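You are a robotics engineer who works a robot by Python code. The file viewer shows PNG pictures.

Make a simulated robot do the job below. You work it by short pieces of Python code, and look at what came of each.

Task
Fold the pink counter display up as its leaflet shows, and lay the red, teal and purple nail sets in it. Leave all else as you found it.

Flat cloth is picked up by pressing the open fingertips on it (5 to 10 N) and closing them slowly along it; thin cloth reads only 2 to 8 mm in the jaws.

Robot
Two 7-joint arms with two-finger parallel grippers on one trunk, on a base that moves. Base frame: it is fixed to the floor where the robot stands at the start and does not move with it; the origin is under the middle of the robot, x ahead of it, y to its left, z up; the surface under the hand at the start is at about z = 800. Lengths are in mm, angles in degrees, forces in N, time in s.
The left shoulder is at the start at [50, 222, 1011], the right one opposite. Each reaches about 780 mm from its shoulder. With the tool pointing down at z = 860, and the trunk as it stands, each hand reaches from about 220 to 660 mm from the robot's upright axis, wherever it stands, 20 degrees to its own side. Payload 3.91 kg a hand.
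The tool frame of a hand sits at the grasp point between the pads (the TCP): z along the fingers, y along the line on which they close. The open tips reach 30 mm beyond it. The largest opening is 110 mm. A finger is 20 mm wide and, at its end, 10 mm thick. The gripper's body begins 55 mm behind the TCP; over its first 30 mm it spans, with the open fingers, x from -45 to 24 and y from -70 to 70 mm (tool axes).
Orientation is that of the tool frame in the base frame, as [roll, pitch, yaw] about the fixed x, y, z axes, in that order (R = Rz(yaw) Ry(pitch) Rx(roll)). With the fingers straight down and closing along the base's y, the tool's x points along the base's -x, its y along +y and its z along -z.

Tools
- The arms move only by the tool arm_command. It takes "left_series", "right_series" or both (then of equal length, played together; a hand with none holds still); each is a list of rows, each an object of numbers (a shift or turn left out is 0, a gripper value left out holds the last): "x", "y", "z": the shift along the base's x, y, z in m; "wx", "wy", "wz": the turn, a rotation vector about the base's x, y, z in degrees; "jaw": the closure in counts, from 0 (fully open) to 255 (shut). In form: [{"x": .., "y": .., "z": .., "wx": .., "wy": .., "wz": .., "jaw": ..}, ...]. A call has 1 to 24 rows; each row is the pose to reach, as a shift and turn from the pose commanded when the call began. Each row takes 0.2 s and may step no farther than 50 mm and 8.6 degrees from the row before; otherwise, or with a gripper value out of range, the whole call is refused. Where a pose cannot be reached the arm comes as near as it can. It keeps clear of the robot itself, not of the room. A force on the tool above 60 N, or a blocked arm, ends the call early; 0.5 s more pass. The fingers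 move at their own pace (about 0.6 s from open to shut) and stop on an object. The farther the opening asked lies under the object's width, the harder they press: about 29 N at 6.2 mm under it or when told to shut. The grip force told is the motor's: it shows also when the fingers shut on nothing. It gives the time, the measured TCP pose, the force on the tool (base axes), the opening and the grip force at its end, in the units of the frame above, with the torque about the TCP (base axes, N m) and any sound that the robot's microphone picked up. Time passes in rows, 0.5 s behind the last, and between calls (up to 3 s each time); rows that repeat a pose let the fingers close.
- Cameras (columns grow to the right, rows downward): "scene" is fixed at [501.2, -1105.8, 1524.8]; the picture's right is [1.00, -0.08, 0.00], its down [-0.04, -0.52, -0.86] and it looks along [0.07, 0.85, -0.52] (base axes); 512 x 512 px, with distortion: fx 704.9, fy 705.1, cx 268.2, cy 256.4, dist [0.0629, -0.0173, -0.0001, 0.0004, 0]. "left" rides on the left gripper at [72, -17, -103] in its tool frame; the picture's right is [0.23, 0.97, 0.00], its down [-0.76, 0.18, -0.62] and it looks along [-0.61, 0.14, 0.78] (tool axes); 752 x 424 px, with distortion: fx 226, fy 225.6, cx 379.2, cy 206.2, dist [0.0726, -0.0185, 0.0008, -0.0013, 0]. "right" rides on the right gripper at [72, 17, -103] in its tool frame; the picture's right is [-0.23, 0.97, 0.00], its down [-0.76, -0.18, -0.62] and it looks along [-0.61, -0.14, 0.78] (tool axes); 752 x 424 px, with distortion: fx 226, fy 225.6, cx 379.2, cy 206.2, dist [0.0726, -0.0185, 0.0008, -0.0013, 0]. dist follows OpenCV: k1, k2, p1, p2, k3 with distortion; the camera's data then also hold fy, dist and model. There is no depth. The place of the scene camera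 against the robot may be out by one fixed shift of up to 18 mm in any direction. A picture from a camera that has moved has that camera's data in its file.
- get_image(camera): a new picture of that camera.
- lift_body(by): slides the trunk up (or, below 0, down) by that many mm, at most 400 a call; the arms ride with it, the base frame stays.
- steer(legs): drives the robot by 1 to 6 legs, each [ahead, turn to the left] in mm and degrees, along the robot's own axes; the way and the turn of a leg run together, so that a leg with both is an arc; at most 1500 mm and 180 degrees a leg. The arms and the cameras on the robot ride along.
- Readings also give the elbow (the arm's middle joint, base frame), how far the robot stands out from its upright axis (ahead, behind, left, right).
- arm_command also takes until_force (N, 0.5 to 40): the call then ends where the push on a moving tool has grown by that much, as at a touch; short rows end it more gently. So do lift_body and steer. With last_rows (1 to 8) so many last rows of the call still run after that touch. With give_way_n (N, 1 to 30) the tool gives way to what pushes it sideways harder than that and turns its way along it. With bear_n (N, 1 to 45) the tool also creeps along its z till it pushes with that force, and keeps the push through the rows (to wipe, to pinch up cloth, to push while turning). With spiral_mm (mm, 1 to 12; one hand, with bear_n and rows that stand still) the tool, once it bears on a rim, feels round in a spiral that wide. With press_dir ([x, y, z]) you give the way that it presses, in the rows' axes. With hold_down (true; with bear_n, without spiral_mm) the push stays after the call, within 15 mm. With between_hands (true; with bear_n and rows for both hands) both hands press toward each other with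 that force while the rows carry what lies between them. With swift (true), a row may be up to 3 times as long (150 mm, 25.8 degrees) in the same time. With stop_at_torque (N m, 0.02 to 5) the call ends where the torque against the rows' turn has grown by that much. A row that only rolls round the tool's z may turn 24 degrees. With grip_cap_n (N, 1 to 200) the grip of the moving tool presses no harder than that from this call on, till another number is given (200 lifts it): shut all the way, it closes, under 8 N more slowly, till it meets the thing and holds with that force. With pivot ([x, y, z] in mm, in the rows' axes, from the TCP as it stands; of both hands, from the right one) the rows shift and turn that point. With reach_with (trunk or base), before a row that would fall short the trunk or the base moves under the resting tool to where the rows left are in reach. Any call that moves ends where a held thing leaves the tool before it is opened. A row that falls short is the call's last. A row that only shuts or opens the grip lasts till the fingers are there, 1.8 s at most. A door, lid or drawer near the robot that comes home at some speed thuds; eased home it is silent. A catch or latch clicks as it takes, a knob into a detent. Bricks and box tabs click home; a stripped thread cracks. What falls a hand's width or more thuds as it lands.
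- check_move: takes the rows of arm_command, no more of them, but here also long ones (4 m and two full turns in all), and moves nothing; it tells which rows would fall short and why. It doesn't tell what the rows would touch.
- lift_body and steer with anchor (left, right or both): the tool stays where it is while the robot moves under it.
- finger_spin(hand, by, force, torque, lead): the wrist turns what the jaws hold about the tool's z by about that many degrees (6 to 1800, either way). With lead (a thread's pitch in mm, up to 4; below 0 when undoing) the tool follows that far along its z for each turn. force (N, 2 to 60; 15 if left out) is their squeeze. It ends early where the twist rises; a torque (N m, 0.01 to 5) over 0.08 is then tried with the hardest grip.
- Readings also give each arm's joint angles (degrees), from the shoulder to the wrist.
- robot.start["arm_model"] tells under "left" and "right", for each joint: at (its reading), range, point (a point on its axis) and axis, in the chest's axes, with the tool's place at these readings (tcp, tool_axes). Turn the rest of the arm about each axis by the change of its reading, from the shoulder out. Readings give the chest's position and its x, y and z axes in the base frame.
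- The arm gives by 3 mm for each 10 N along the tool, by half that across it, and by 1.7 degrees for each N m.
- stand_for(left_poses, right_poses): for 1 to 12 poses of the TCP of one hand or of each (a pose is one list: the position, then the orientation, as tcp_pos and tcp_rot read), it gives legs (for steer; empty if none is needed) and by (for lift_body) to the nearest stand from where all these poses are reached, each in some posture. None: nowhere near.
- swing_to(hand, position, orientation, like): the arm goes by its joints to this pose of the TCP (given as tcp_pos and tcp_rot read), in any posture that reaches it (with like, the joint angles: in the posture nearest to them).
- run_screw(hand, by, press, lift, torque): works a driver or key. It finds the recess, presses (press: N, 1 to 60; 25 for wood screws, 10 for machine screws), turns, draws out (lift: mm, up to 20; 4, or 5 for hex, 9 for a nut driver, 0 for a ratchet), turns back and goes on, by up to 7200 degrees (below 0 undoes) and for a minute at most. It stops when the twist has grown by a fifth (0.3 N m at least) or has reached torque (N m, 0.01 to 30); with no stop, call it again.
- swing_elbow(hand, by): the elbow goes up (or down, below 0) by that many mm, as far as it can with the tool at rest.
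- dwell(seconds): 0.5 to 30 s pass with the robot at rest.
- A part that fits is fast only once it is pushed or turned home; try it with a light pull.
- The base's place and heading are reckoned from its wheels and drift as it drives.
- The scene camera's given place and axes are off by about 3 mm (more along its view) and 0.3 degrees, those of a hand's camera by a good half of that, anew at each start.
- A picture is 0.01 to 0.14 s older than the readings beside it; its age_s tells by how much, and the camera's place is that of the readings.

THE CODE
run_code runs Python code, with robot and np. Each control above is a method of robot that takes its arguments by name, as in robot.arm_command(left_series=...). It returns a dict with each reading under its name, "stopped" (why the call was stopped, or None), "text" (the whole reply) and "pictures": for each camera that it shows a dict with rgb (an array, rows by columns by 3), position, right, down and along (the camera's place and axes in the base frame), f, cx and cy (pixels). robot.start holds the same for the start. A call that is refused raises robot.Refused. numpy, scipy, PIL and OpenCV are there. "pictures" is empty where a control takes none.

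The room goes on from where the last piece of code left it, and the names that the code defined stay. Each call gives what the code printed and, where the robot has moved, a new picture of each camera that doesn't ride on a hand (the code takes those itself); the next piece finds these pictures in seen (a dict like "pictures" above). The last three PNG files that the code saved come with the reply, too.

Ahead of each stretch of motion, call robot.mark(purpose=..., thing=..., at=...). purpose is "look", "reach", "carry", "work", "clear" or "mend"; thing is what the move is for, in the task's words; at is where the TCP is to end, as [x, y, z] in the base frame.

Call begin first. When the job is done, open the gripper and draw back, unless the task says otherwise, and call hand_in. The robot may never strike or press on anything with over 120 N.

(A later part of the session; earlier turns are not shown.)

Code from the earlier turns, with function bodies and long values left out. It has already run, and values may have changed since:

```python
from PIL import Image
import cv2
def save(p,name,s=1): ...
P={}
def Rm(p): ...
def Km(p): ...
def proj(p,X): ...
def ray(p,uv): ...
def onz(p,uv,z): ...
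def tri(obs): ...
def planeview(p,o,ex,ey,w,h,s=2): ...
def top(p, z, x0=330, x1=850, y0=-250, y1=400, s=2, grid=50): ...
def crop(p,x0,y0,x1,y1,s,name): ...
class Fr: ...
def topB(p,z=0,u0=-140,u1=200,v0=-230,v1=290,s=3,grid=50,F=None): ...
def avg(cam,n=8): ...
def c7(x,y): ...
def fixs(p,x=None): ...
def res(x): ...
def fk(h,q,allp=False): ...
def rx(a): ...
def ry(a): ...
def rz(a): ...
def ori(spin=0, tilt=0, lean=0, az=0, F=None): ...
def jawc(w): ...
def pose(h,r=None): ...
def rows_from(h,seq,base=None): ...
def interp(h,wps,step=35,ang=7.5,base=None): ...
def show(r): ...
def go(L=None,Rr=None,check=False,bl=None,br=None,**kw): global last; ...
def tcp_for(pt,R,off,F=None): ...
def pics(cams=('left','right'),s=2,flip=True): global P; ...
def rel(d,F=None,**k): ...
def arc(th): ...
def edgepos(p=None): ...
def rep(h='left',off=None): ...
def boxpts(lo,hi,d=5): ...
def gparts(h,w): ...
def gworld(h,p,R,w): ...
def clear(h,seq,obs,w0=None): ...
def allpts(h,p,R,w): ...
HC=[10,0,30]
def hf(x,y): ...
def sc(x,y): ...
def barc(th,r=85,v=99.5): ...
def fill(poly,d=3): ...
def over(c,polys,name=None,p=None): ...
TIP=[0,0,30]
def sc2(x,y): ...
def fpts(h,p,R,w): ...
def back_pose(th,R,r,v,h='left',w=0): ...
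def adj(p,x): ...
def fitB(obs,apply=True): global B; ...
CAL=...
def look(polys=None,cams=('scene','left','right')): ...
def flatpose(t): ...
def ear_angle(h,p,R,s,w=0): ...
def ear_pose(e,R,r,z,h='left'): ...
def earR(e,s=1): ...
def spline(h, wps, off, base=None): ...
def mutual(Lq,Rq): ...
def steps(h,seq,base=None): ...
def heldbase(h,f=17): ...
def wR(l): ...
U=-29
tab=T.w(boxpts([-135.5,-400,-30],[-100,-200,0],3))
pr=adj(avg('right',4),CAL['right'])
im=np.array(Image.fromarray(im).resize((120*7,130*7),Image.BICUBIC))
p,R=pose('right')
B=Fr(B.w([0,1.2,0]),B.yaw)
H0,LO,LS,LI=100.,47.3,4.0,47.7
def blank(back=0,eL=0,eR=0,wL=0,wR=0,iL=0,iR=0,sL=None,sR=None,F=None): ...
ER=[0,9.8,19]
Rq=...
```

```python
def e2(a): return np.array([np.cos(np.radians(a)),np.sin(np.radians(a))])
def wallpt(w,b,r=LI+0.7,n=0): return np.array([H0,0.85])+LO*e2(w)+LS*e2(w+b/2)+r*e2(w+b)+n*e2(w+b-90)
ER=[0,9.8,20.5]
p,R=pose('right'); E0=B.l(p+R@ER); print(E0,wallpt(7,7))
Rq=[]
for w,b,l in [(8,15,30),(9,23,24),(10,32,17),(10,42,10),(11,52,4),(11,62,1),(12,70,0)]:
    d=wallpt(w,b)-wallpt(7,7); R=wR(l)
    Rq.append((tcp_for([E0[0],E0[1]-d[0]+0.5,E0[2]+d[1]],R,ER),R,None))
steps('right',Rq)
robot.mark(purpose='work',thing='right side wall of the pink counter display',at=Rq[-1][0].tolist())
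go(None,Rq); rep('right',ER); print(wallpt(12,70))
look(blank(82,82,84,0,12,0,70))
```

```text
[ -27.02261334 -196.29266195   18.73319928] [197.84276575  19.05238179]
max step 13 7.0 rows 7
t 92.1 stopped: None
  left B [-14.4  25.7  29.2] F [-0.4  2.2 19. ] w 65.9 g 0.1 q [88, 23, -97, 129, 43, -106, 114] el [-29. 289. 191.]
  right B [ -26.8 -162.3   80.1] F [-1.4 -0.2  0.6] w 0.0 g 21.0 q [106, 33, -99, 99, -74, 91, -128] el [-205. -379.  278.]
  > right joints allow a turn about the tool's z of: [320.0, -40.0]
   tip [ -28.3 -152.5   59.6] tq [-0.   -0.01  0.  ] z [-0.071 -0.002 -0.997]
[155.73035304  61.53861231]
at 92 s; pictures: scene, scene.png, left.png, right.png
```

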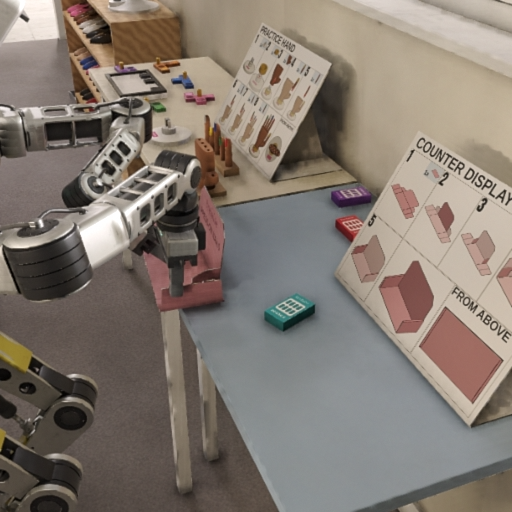

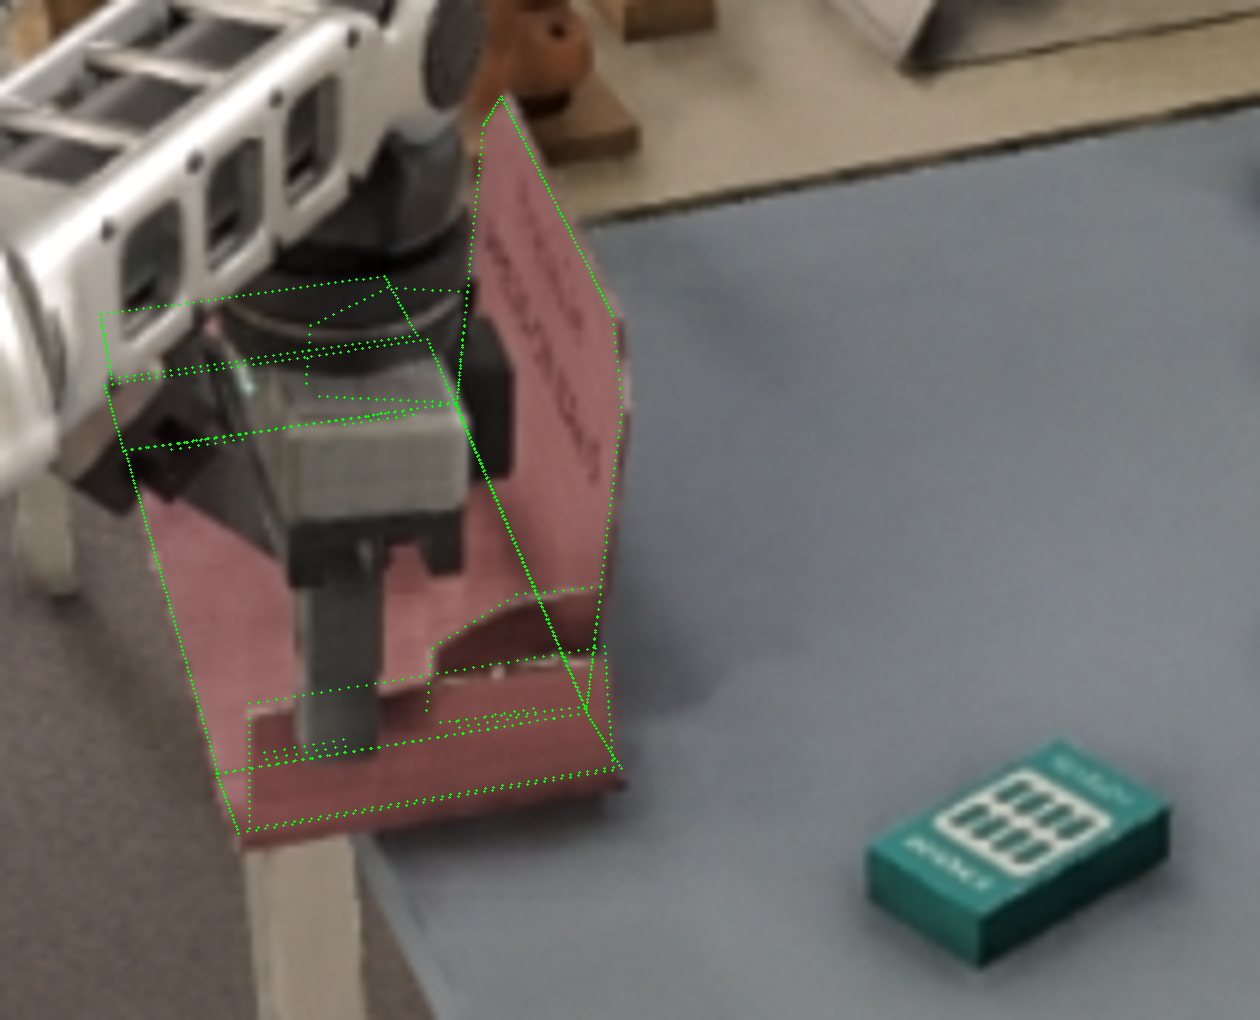

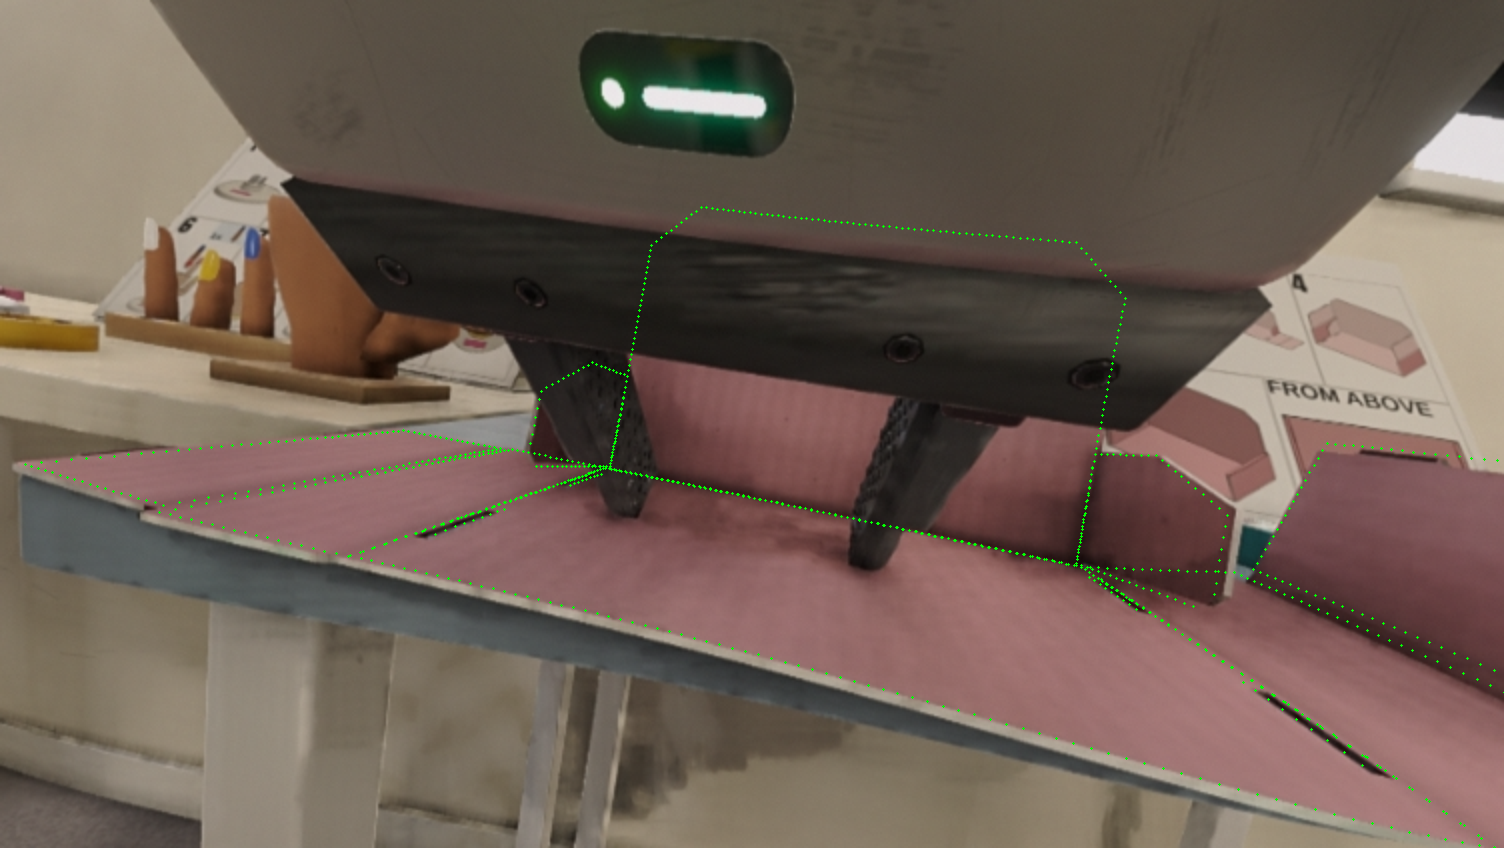

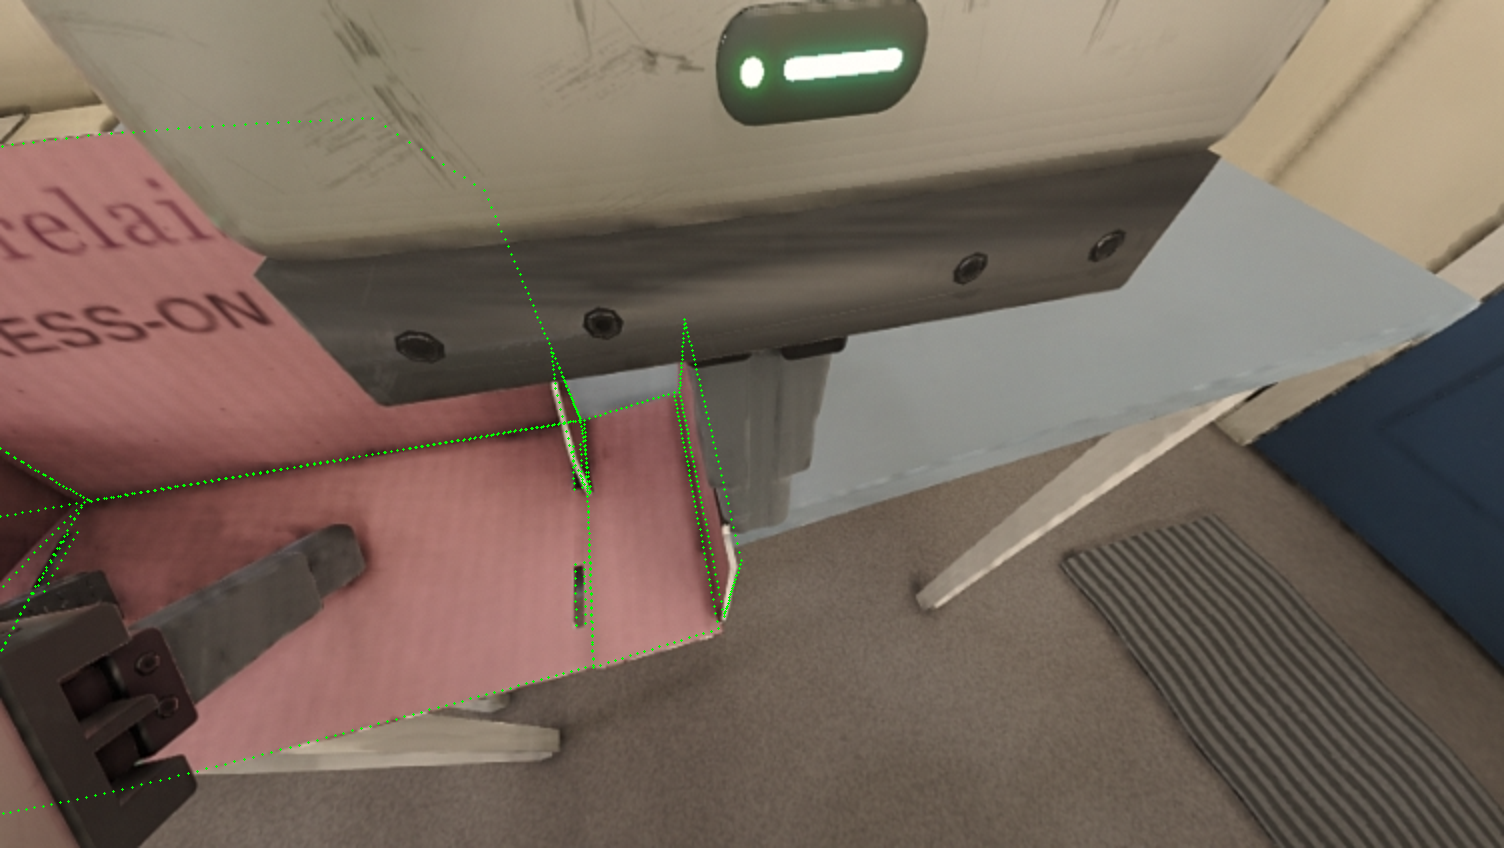

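```python
CR=[0,5.5,25.5]
R=wR(0); rep('right',CR)
u0=B.l(pose('right')[0]+R@CR)[0]
Rq=[(tcp_for([u0,-155.5,48],R,CR),R,None),(tcp_for([u0,-154.5,42],R,CR),R,None)]
for w,b in [(5,89),(15,87),(27,86),(39,86),(51,86),(62,86),(72,87),(80,88),(85,90)]:
    q=wallpt(w,b,39-4.4*np.radians(w+b-90),5.25); print(w,b,q.round(1))
    Rq.append((tcp_for([u0,-q[0]+1,q[1]],R,CR),R,None))
steps('right',Rq)
clear('right',Rq,{'back':fill(blank(90)['back']),'L':allpts('left',*pose('left'),66)})
r=go(None,Rq,check=True)
if 'every row is in reach' in r['text']:
    robot.mark(purpose='work',thing='right side wall of the pink counter display',at=Rq[-1][0].tolist())
    go(None,Rq); rep('right',CR)
    look(blank(82,82,90,0,85,0,90))
```

```text
tip [ -28.7 -156.9   54.7] tq [-0.   -0.01  0.  ] z [-0.071 -0.002 -0.997]
5 89 [152.3  47. ]
15 87 [145.   54.8]
27 86 [133.8  62.4]
39 86 [120.8  67.3]
51 86 [107.2  69.6]
62 86 [94.7 69.2]
72 87 [83.3 66.4]
80 88 [74.8 62.7]
85 90 [69.7 59.1]
max step 14 0.1 rows 11
{'f+/L': (25.7, 10), 'f+/table': (36.8, 1), 'f-/L': (43.2, 10), 'f-/table': (36.8, 1), 'body/back': (40.1, 10), 'body/L': (23.6, 10), 'cam/L': (26.0, 10)}
every row is in reach
t 94.5 stopped: None
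  left B [-14.4  25.7  29.2] F [-1.8  2.7 18.1] w 65.9 g 0.1 q [87, 23, -98, 129, 42, -106, 115] el [-29. 290. 194.]
  right B [-28.2 -73.2  84.1] F [-0.1 -0.2 -0.3] w 0.0 g 21.0 q [105, 19, -97, 95, -72, 89, -118] el [-168. -318.  283.]
  > right joints allow a turn about the tool's z of: [320.0, -50.0]
   tip [-30.  -67.8  58.7] tq [0.   0.01 0.  ] z [-0.071 -0.002 -0.997]
at 95 s; pictures: scene, scene.png, left.png, right.png
```

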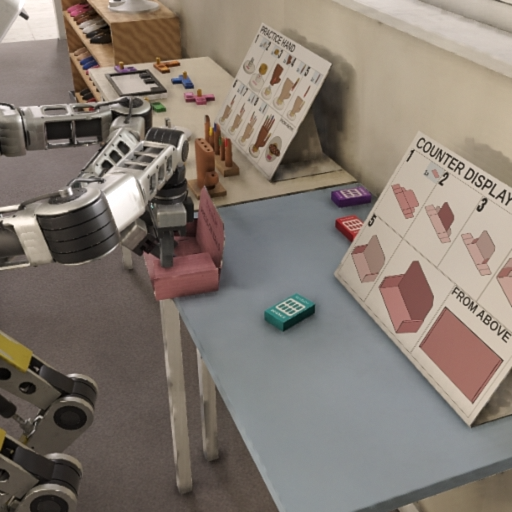

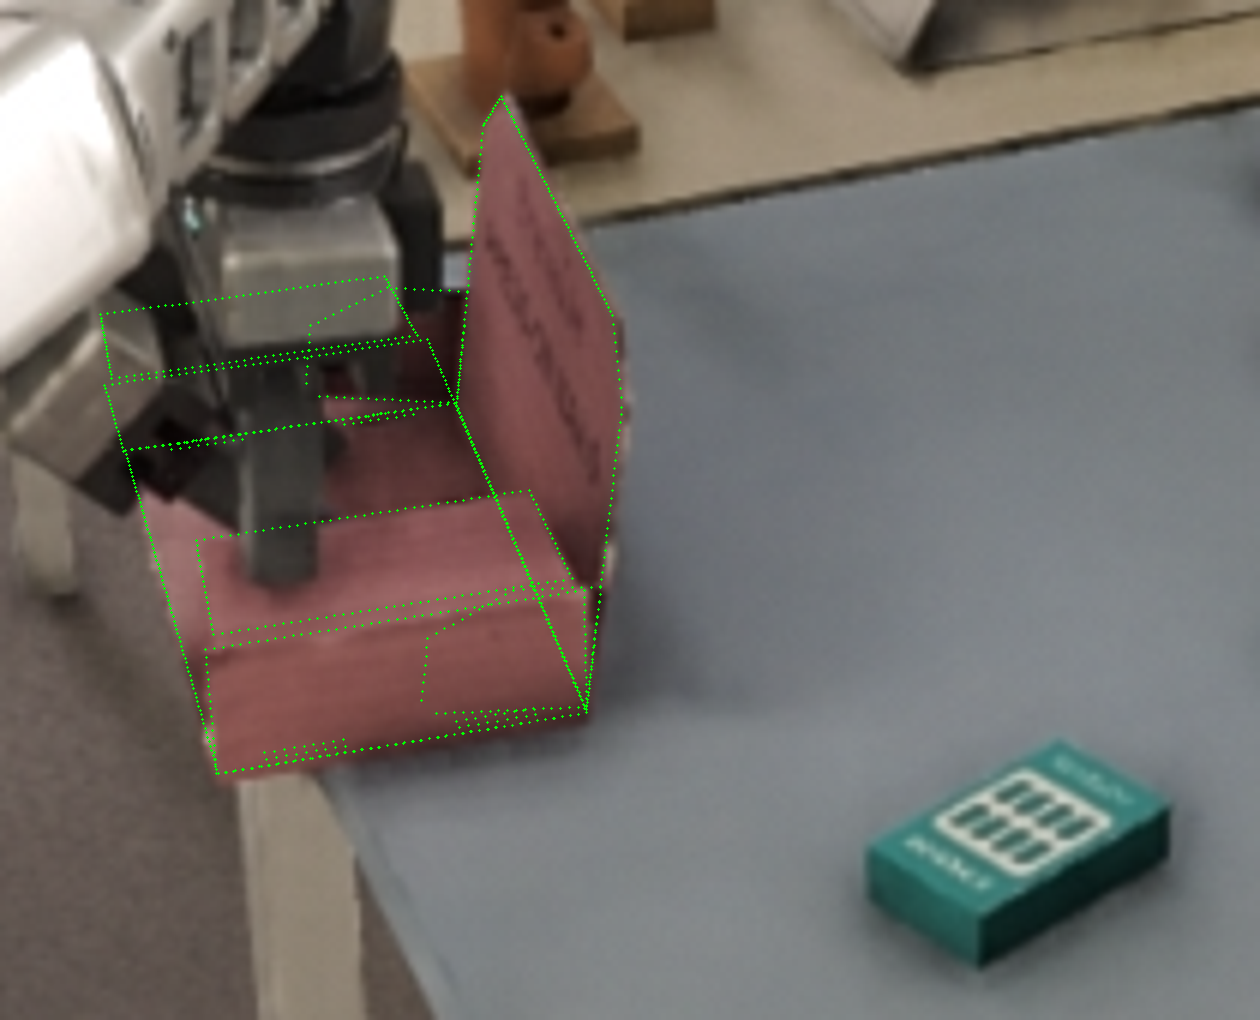

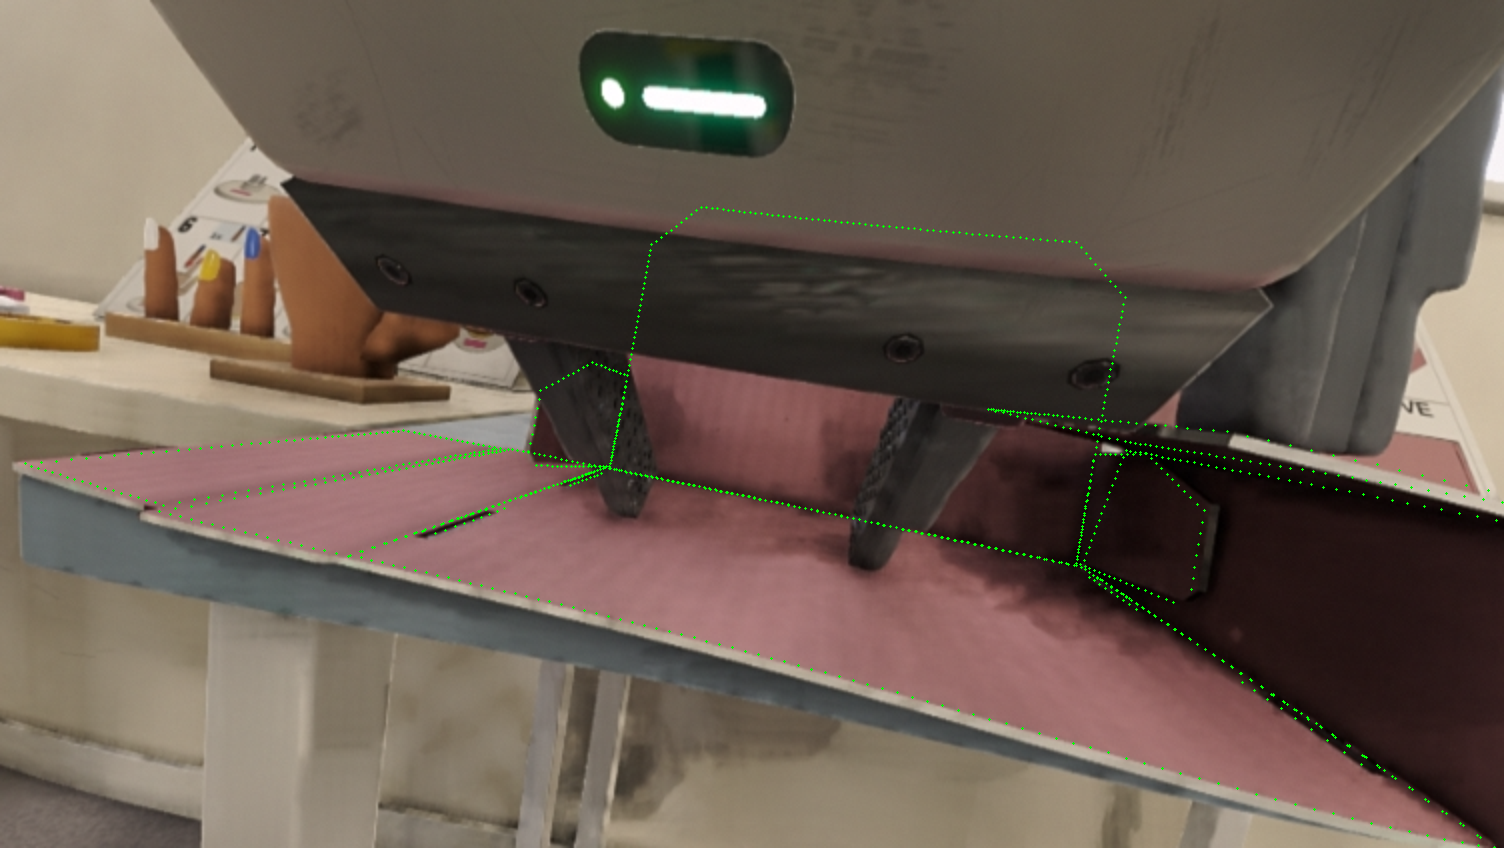

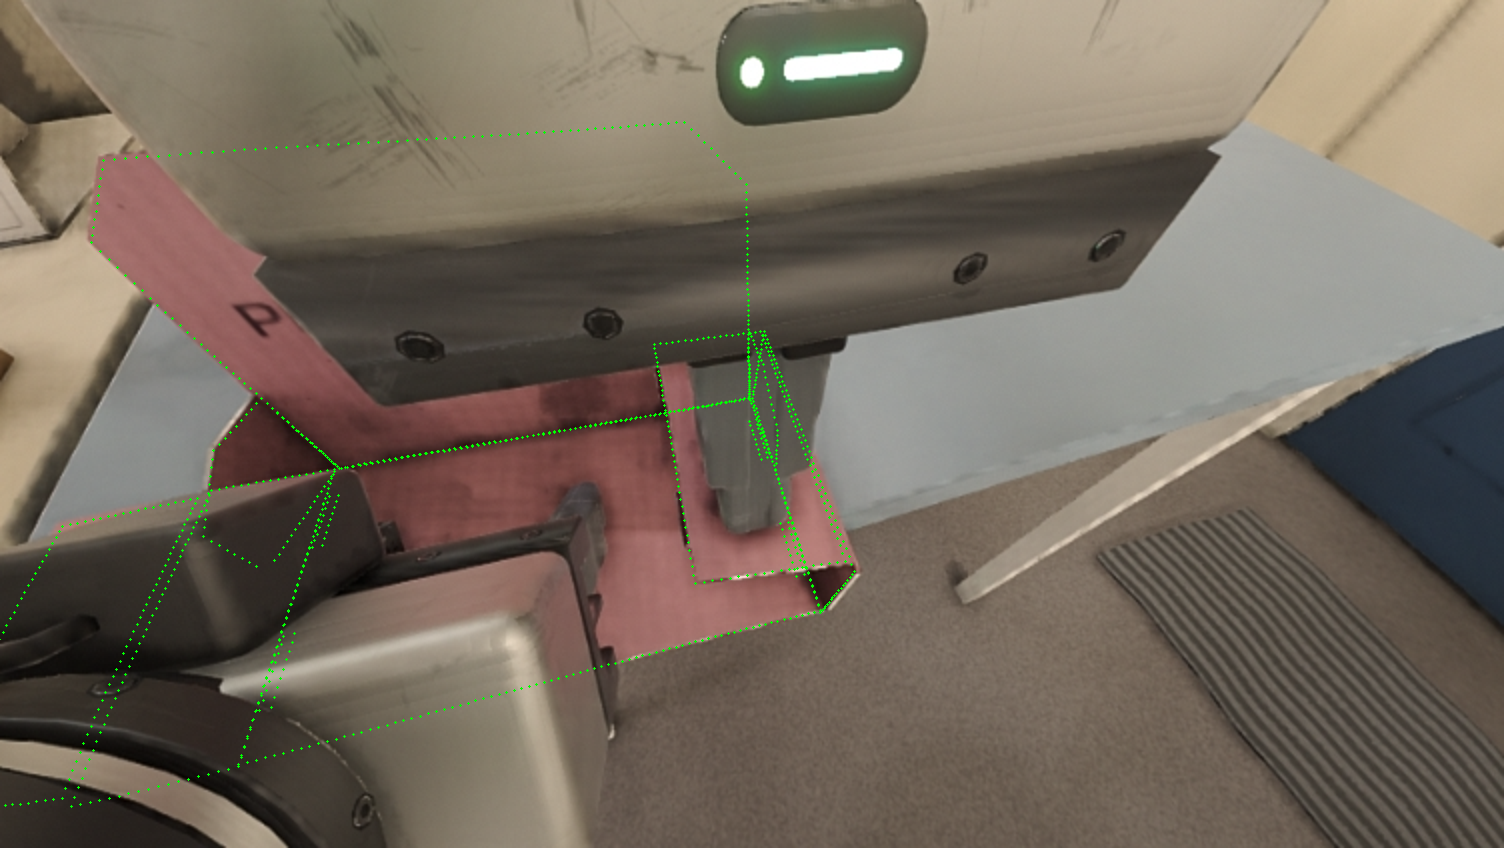

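```python
p,R=pose('right')
rows=[rel([0,-w/2+d,z],jaw=jawc(w)) for w,d,z in [(13,0,0),(19,0.5,0),(25,1,0),(31,1.5,-0.5),(37,2,-1),(37,2.5,-4),(37,2.5,-11),(37,2,-19),(37,1,-26)]]
robot.mark(purpose='work',thing='right inner wall of the pink counter display',at=(p+B.R@[0,-17.5,-26]).tolist())
r=robot.arm_command(right_series=rows); last=r; show(r); rep('right',[0,18.5,30])
look(blank(82,82,90,0,86,0,130))
```

```text
t 96.7 stopped: None
  left B [-14.5  25.6  29.2] F [-0.9  3.4 18.8] w 65.9 g 0.0 q [87, 23, -98, 129, 42, -106, 115] el [-29. 290. 194.]
  right B [-28.1 -91.8  58.1] F [0.3 0.9 1.6] w 37.2 g 0.8 q [103, 22, -98, 97, -75, 87, -119] el [-168. -335.  267.]
  > right joints allow a turn about the tool's z of: [320.0, -50.0]
   tip [-30.3 -73.1  28.3] tq [ 0.02 -0.01  0.  ] z [-0.073  0.005 -0.997]
at 97 s; pictures: scene, scene.png, left.png, right.png
```

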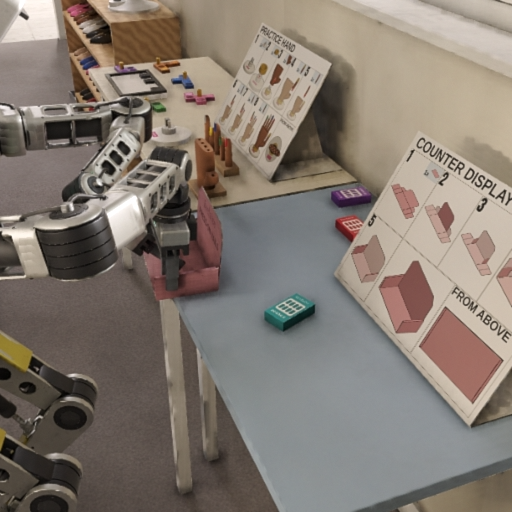

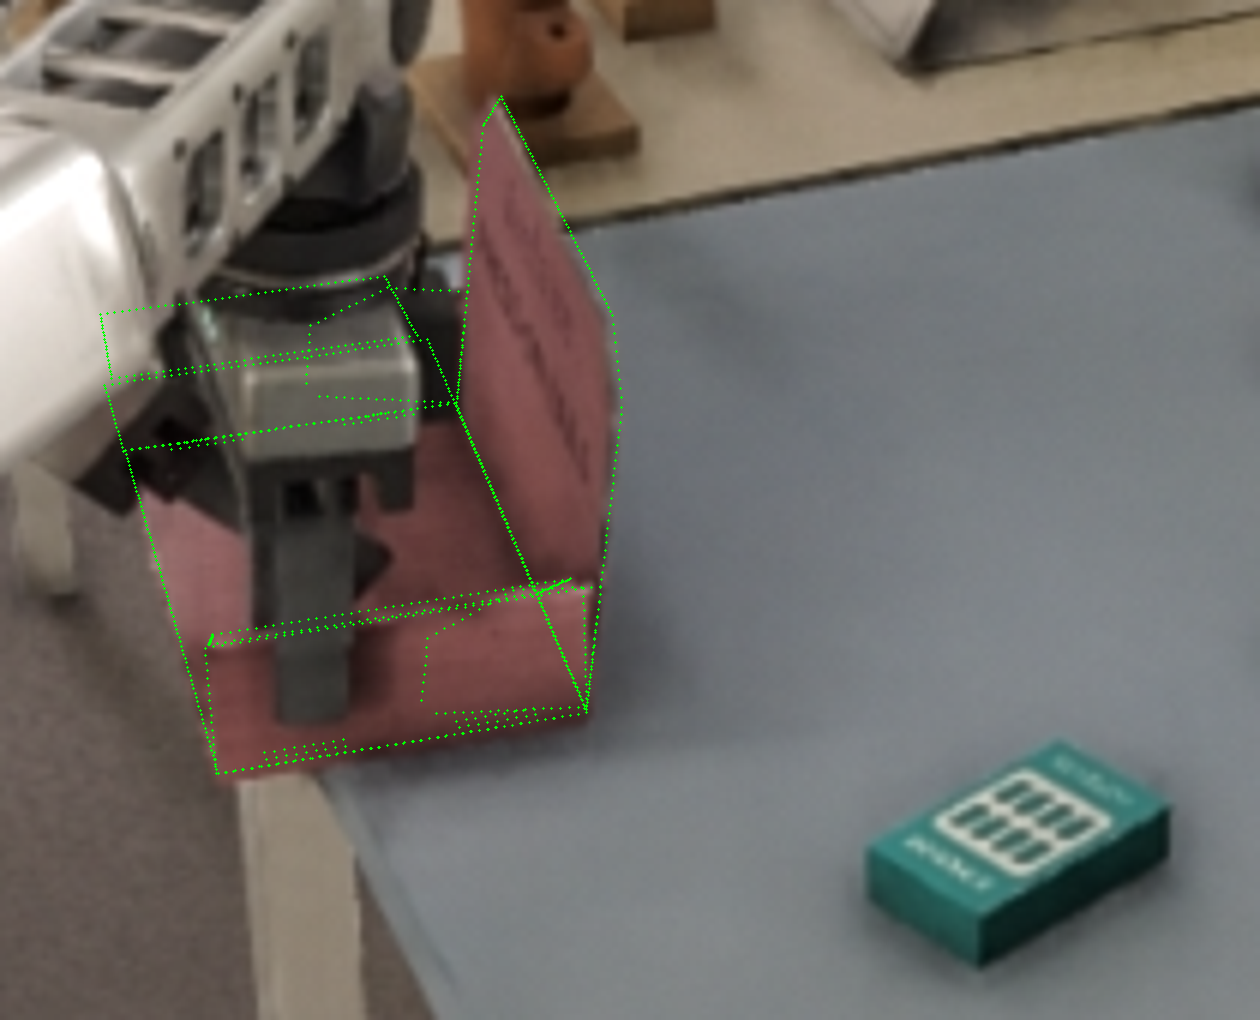

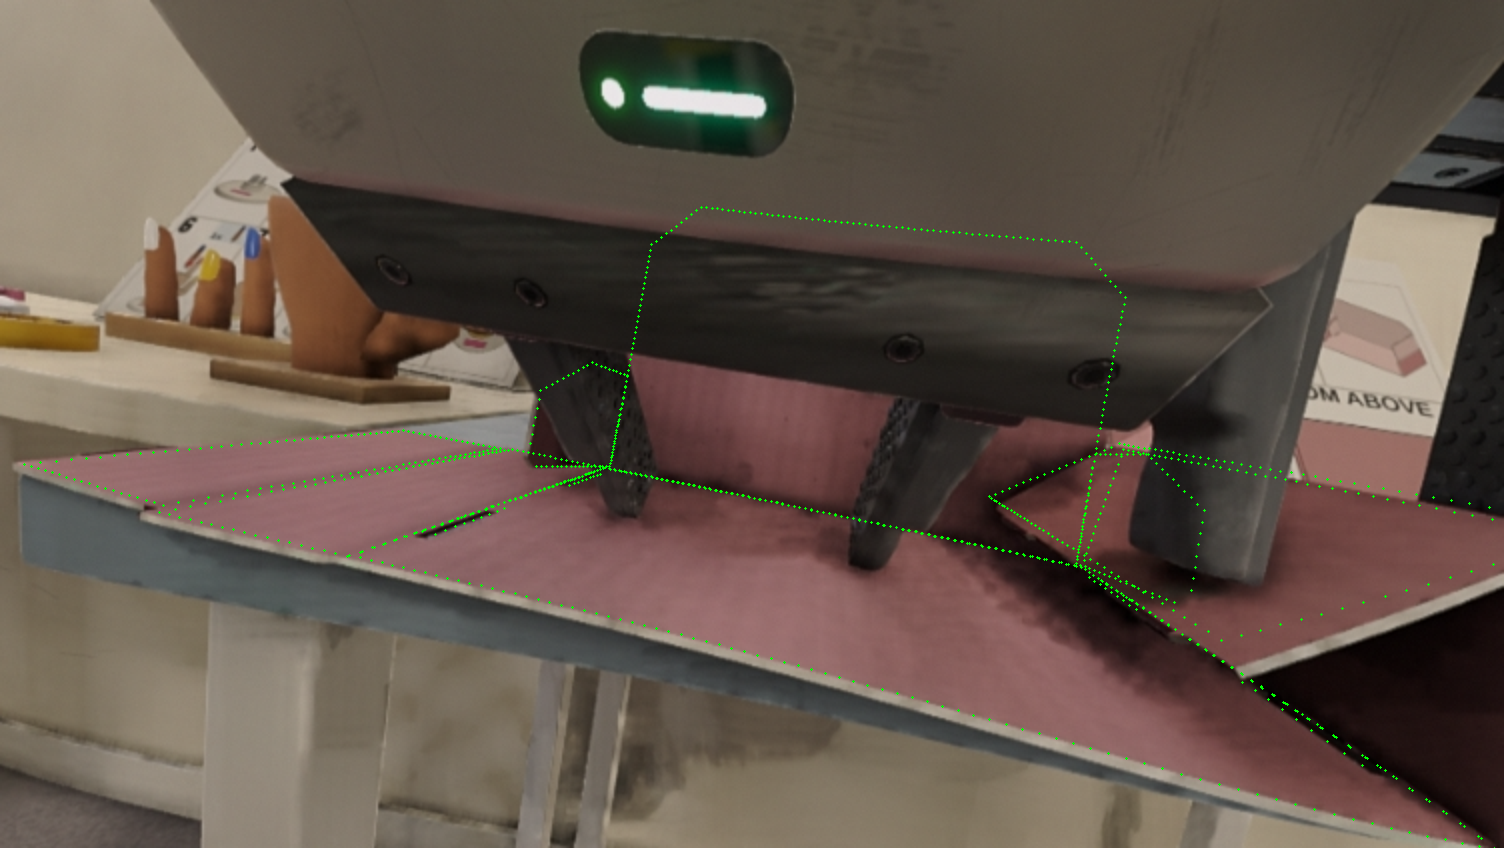

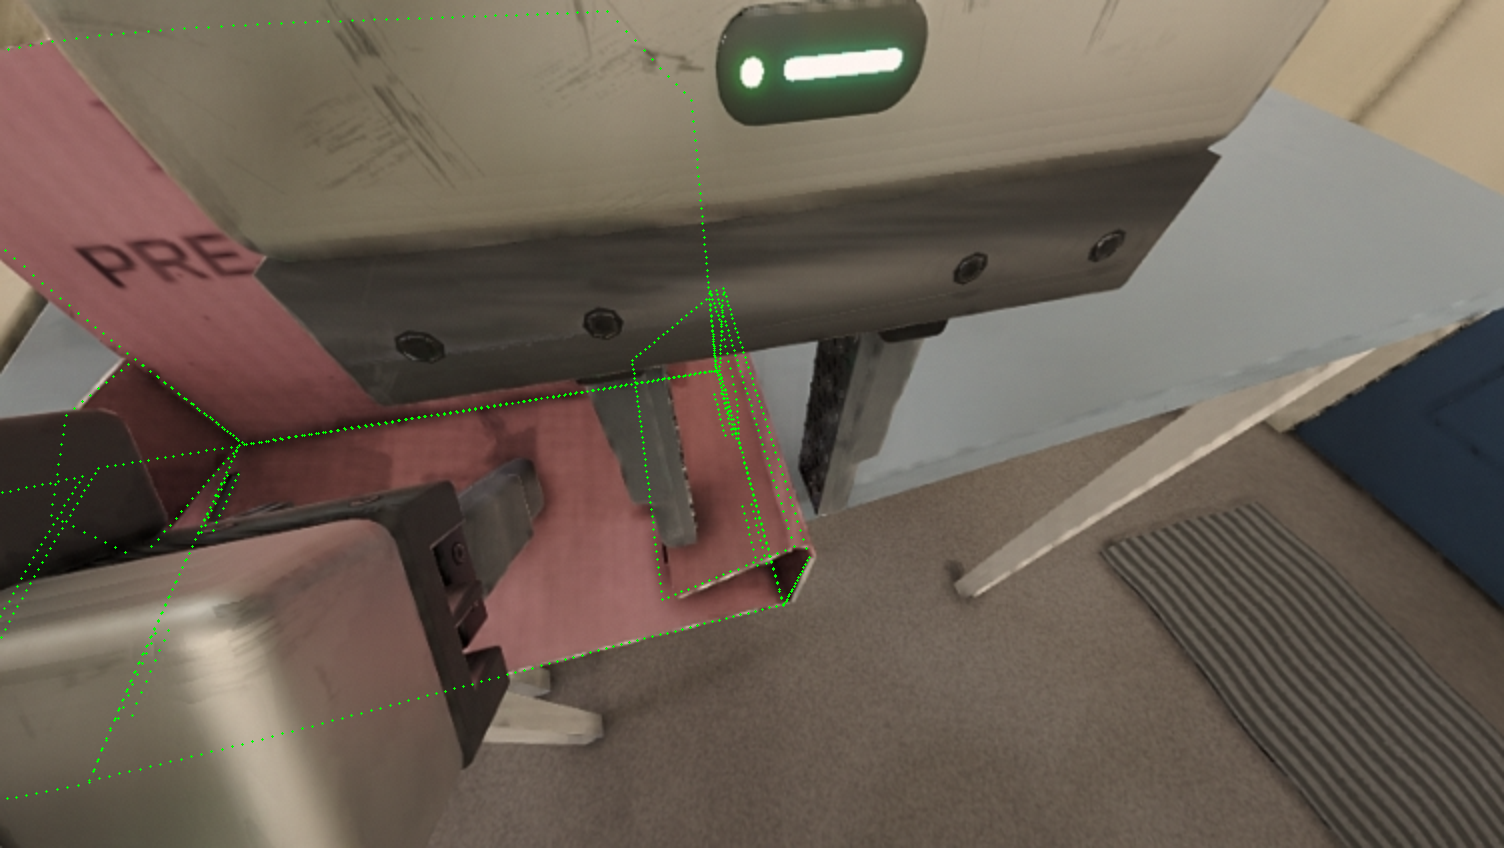

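```python
p,R=pose('right'); c=B.l(p)
rows=[rel([0,-s-c[1],z+30-c[2]],jaw=jawc(w)) for w,s,z in [(33,91,26),(29,91,24),(25,91.7,21.5),(21,92.7,19),(17,94,17),(13,95.5,15)]]
robot.mark(purpose='work',thing='right inner wall of the pink counter display',at=B.w([c[0],-97.7,44]).tolist())
r=robot.arm_command(right_series=rows); last=r; show(r)
rows=[rel([0,-2.2,-1],jaw=255),rel([0,-2.2,-1],jaw=255)]
r=robot.arm_command(right_series=rows,grip_cap_n=16); last=r; show(r); rep('right',TIP)
look(blank(83,82,90,0,90,0,180))
pl_=P['left']; im=pl_['rgb'][::-1,::-1][190:424,480:752]; Image.fromarray(im).resize((272*4,234*4),Image.BICUBIC).save('scene.png')
```

```text
t 98.3 stopped: None
  left B [-14.5  25.6  29.2] F [-0.9  1.1 18.7] w 65.9 g 0.0 q [87, 23, -98, 129, 42, -106, 115] el [-29. 290. 194.]
  right B [-28.2 -93.3  48.6] F [0.7 1.7 6.9] w 14.6 g 7.4 q [102, 23, -99, 98, -76, 86, -119] el [-169. -338.  263.]
  > right joints allow a turn about the tool's z of: [320.0, -50.0]
t 98.9 stopped: None
  left B [-14.5  25.6  29.2] F [-0.9  0.6 19. ] w 65.9 g 0.1 q [87, 23, -98, 129, 42, -106, 115] el [-29. 290. 194.]
  right B [-26.5 -95.2  47.9] F [ 1.   4.  10.4] w 12.4 g 15.7 q [102, 23, -100, 98, -76, 84, -120] el [-171. -339.  263.]
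  > right joints allow a turn about the tool's z of: [320.0, -50.0]
   tip [-28.5 -94.6  18. ] tq [0.42 0.09 0.  ] z [-0.068  0.019 -0.998]
at 99 s; pictures: scene, left.png, right.png, scene.png
```

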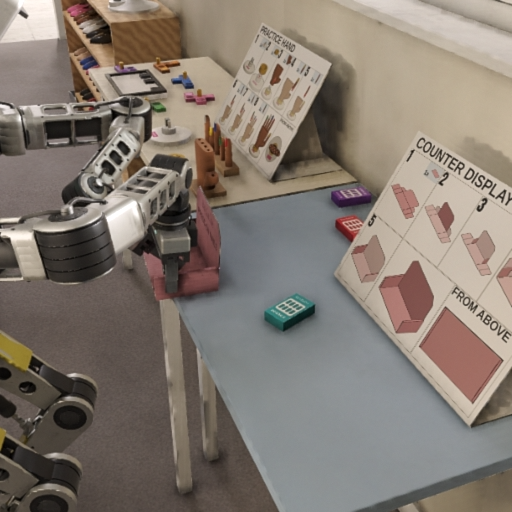

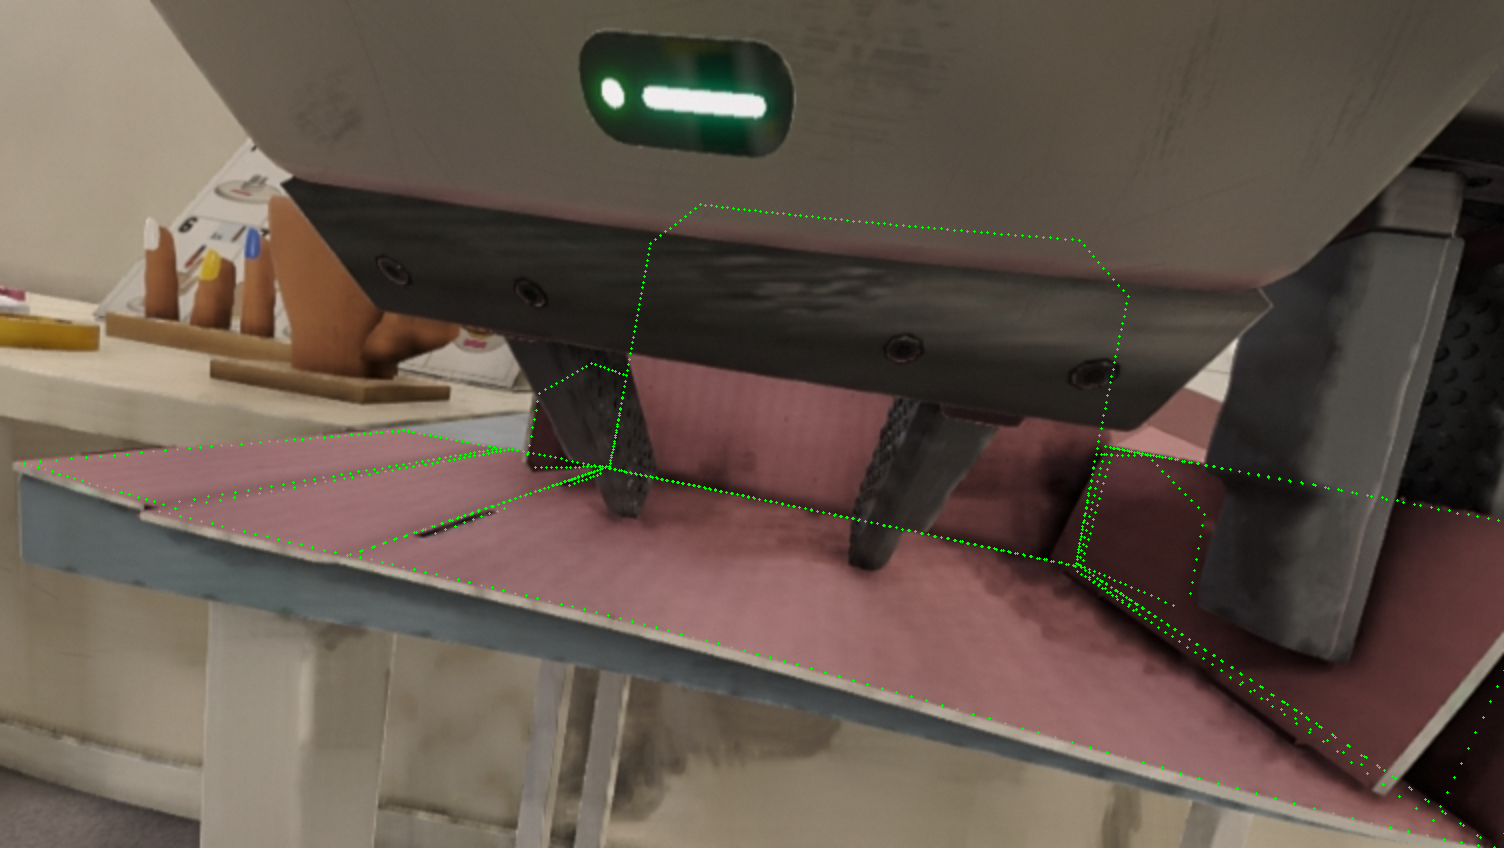

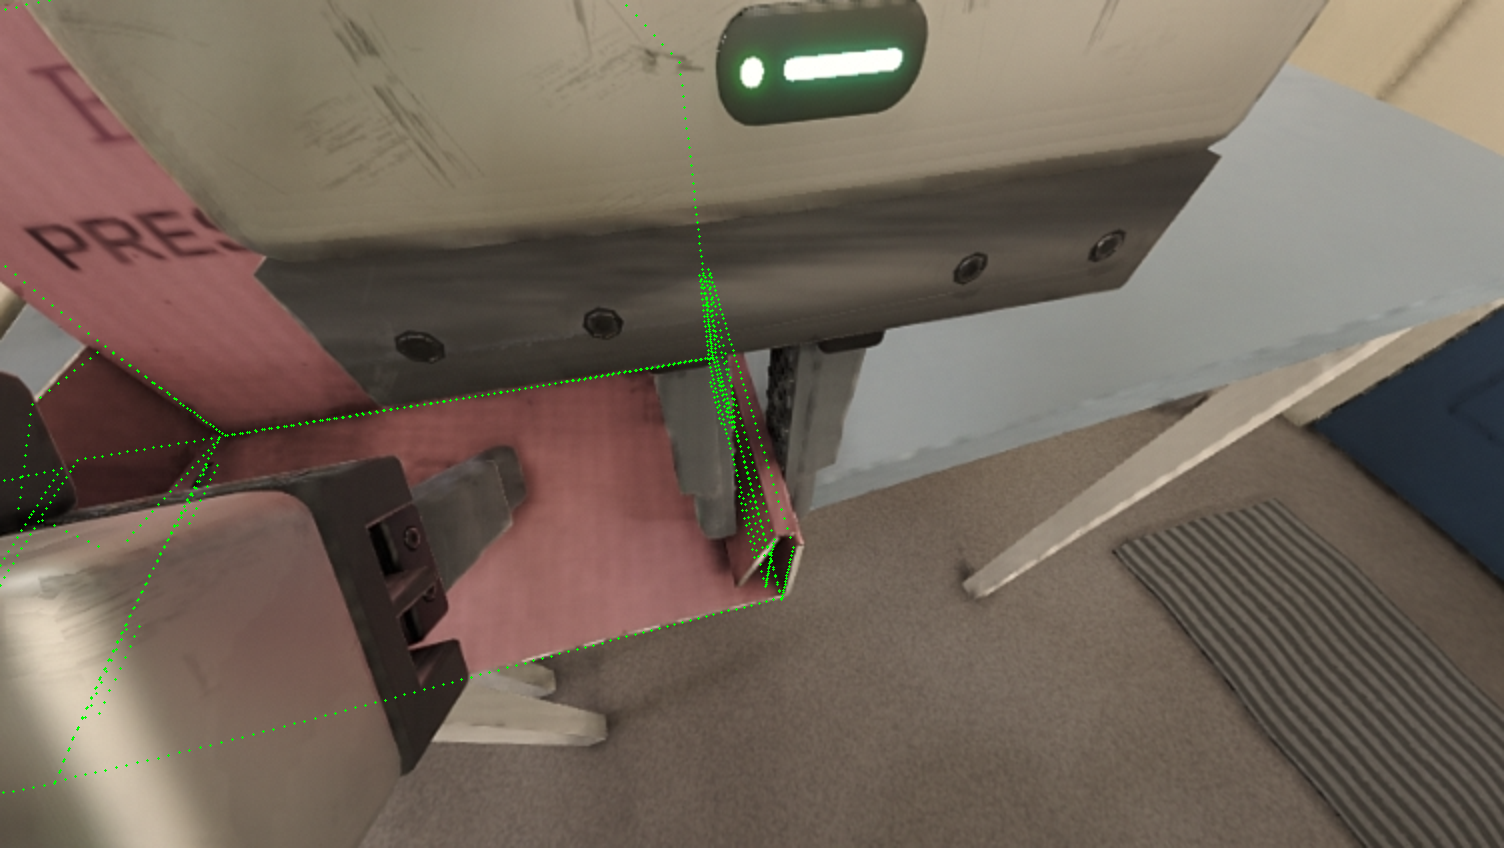

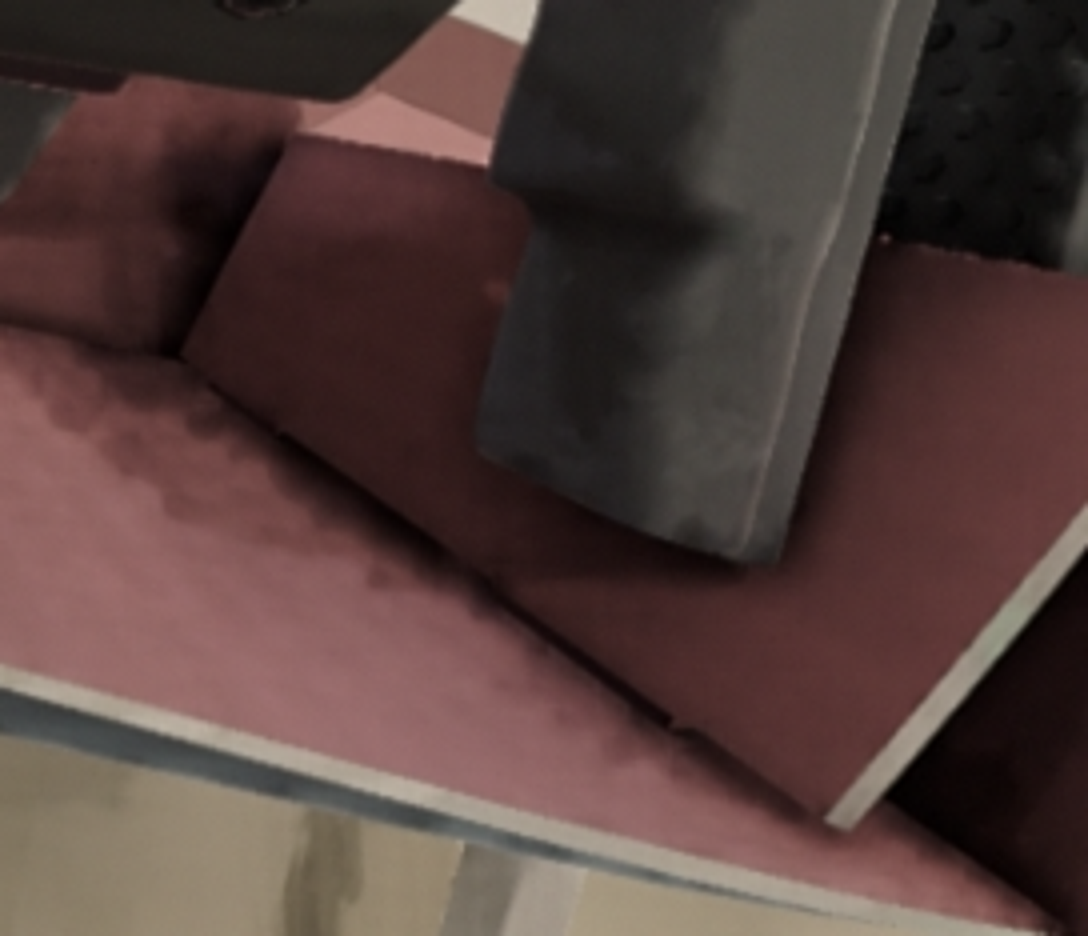

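```python
rows=[rel([0,0,2],jaw=255),rel([0,0,3.8],jaw=255),rel([0,0,3.8],jaw=255)]
r=robot.arm_command(right_series=rows,grip_cap_n=24); last=r; show(r); rep('right',TIP)
look(blank(83,82,90,0,90,0,180))
def zl(): im=P['left']['rgb'][::-1,::-1][190:424,480:752]; Image.fromarray((255*(im/255.)**0.7).astype(np.uint8)).resize((272*4,234*4),Image.BICUBIC).save('left.png')
def zr(): im=P['right']['rgb'][::-1,::-1][170:320,320:450]; Image.fromarray(im).resize((130*7,150*7),Image.BICUBIC).save('right.png')
zl(); zr()
```

```text
t 99.8 stopped: None
  left B [-14.5  25.6  29.2] F [-0.5  3.  17.3] w 65.9 g 0.0 q [87, 23, -98, 129, 42, -106, 115] el [-29. 290. 194.]
  right B [-28.5 -97.8  47.8] F [-1.6 -1.5  2.3] w 5.6 g 29.8 q [102, 23, -100, 98, -76, 85, -120] el [-170. -338.  265.]
  > right joints allow a turn about the tool's z of: [320.0, -50.0]
   tip [-30.5 -97.7  17.9] tq [-0.02  0.02  0.02] z [-0.068  0.003 -0.998]
at 100 s; pictures: scene, scene.png, left.png, right.png
```

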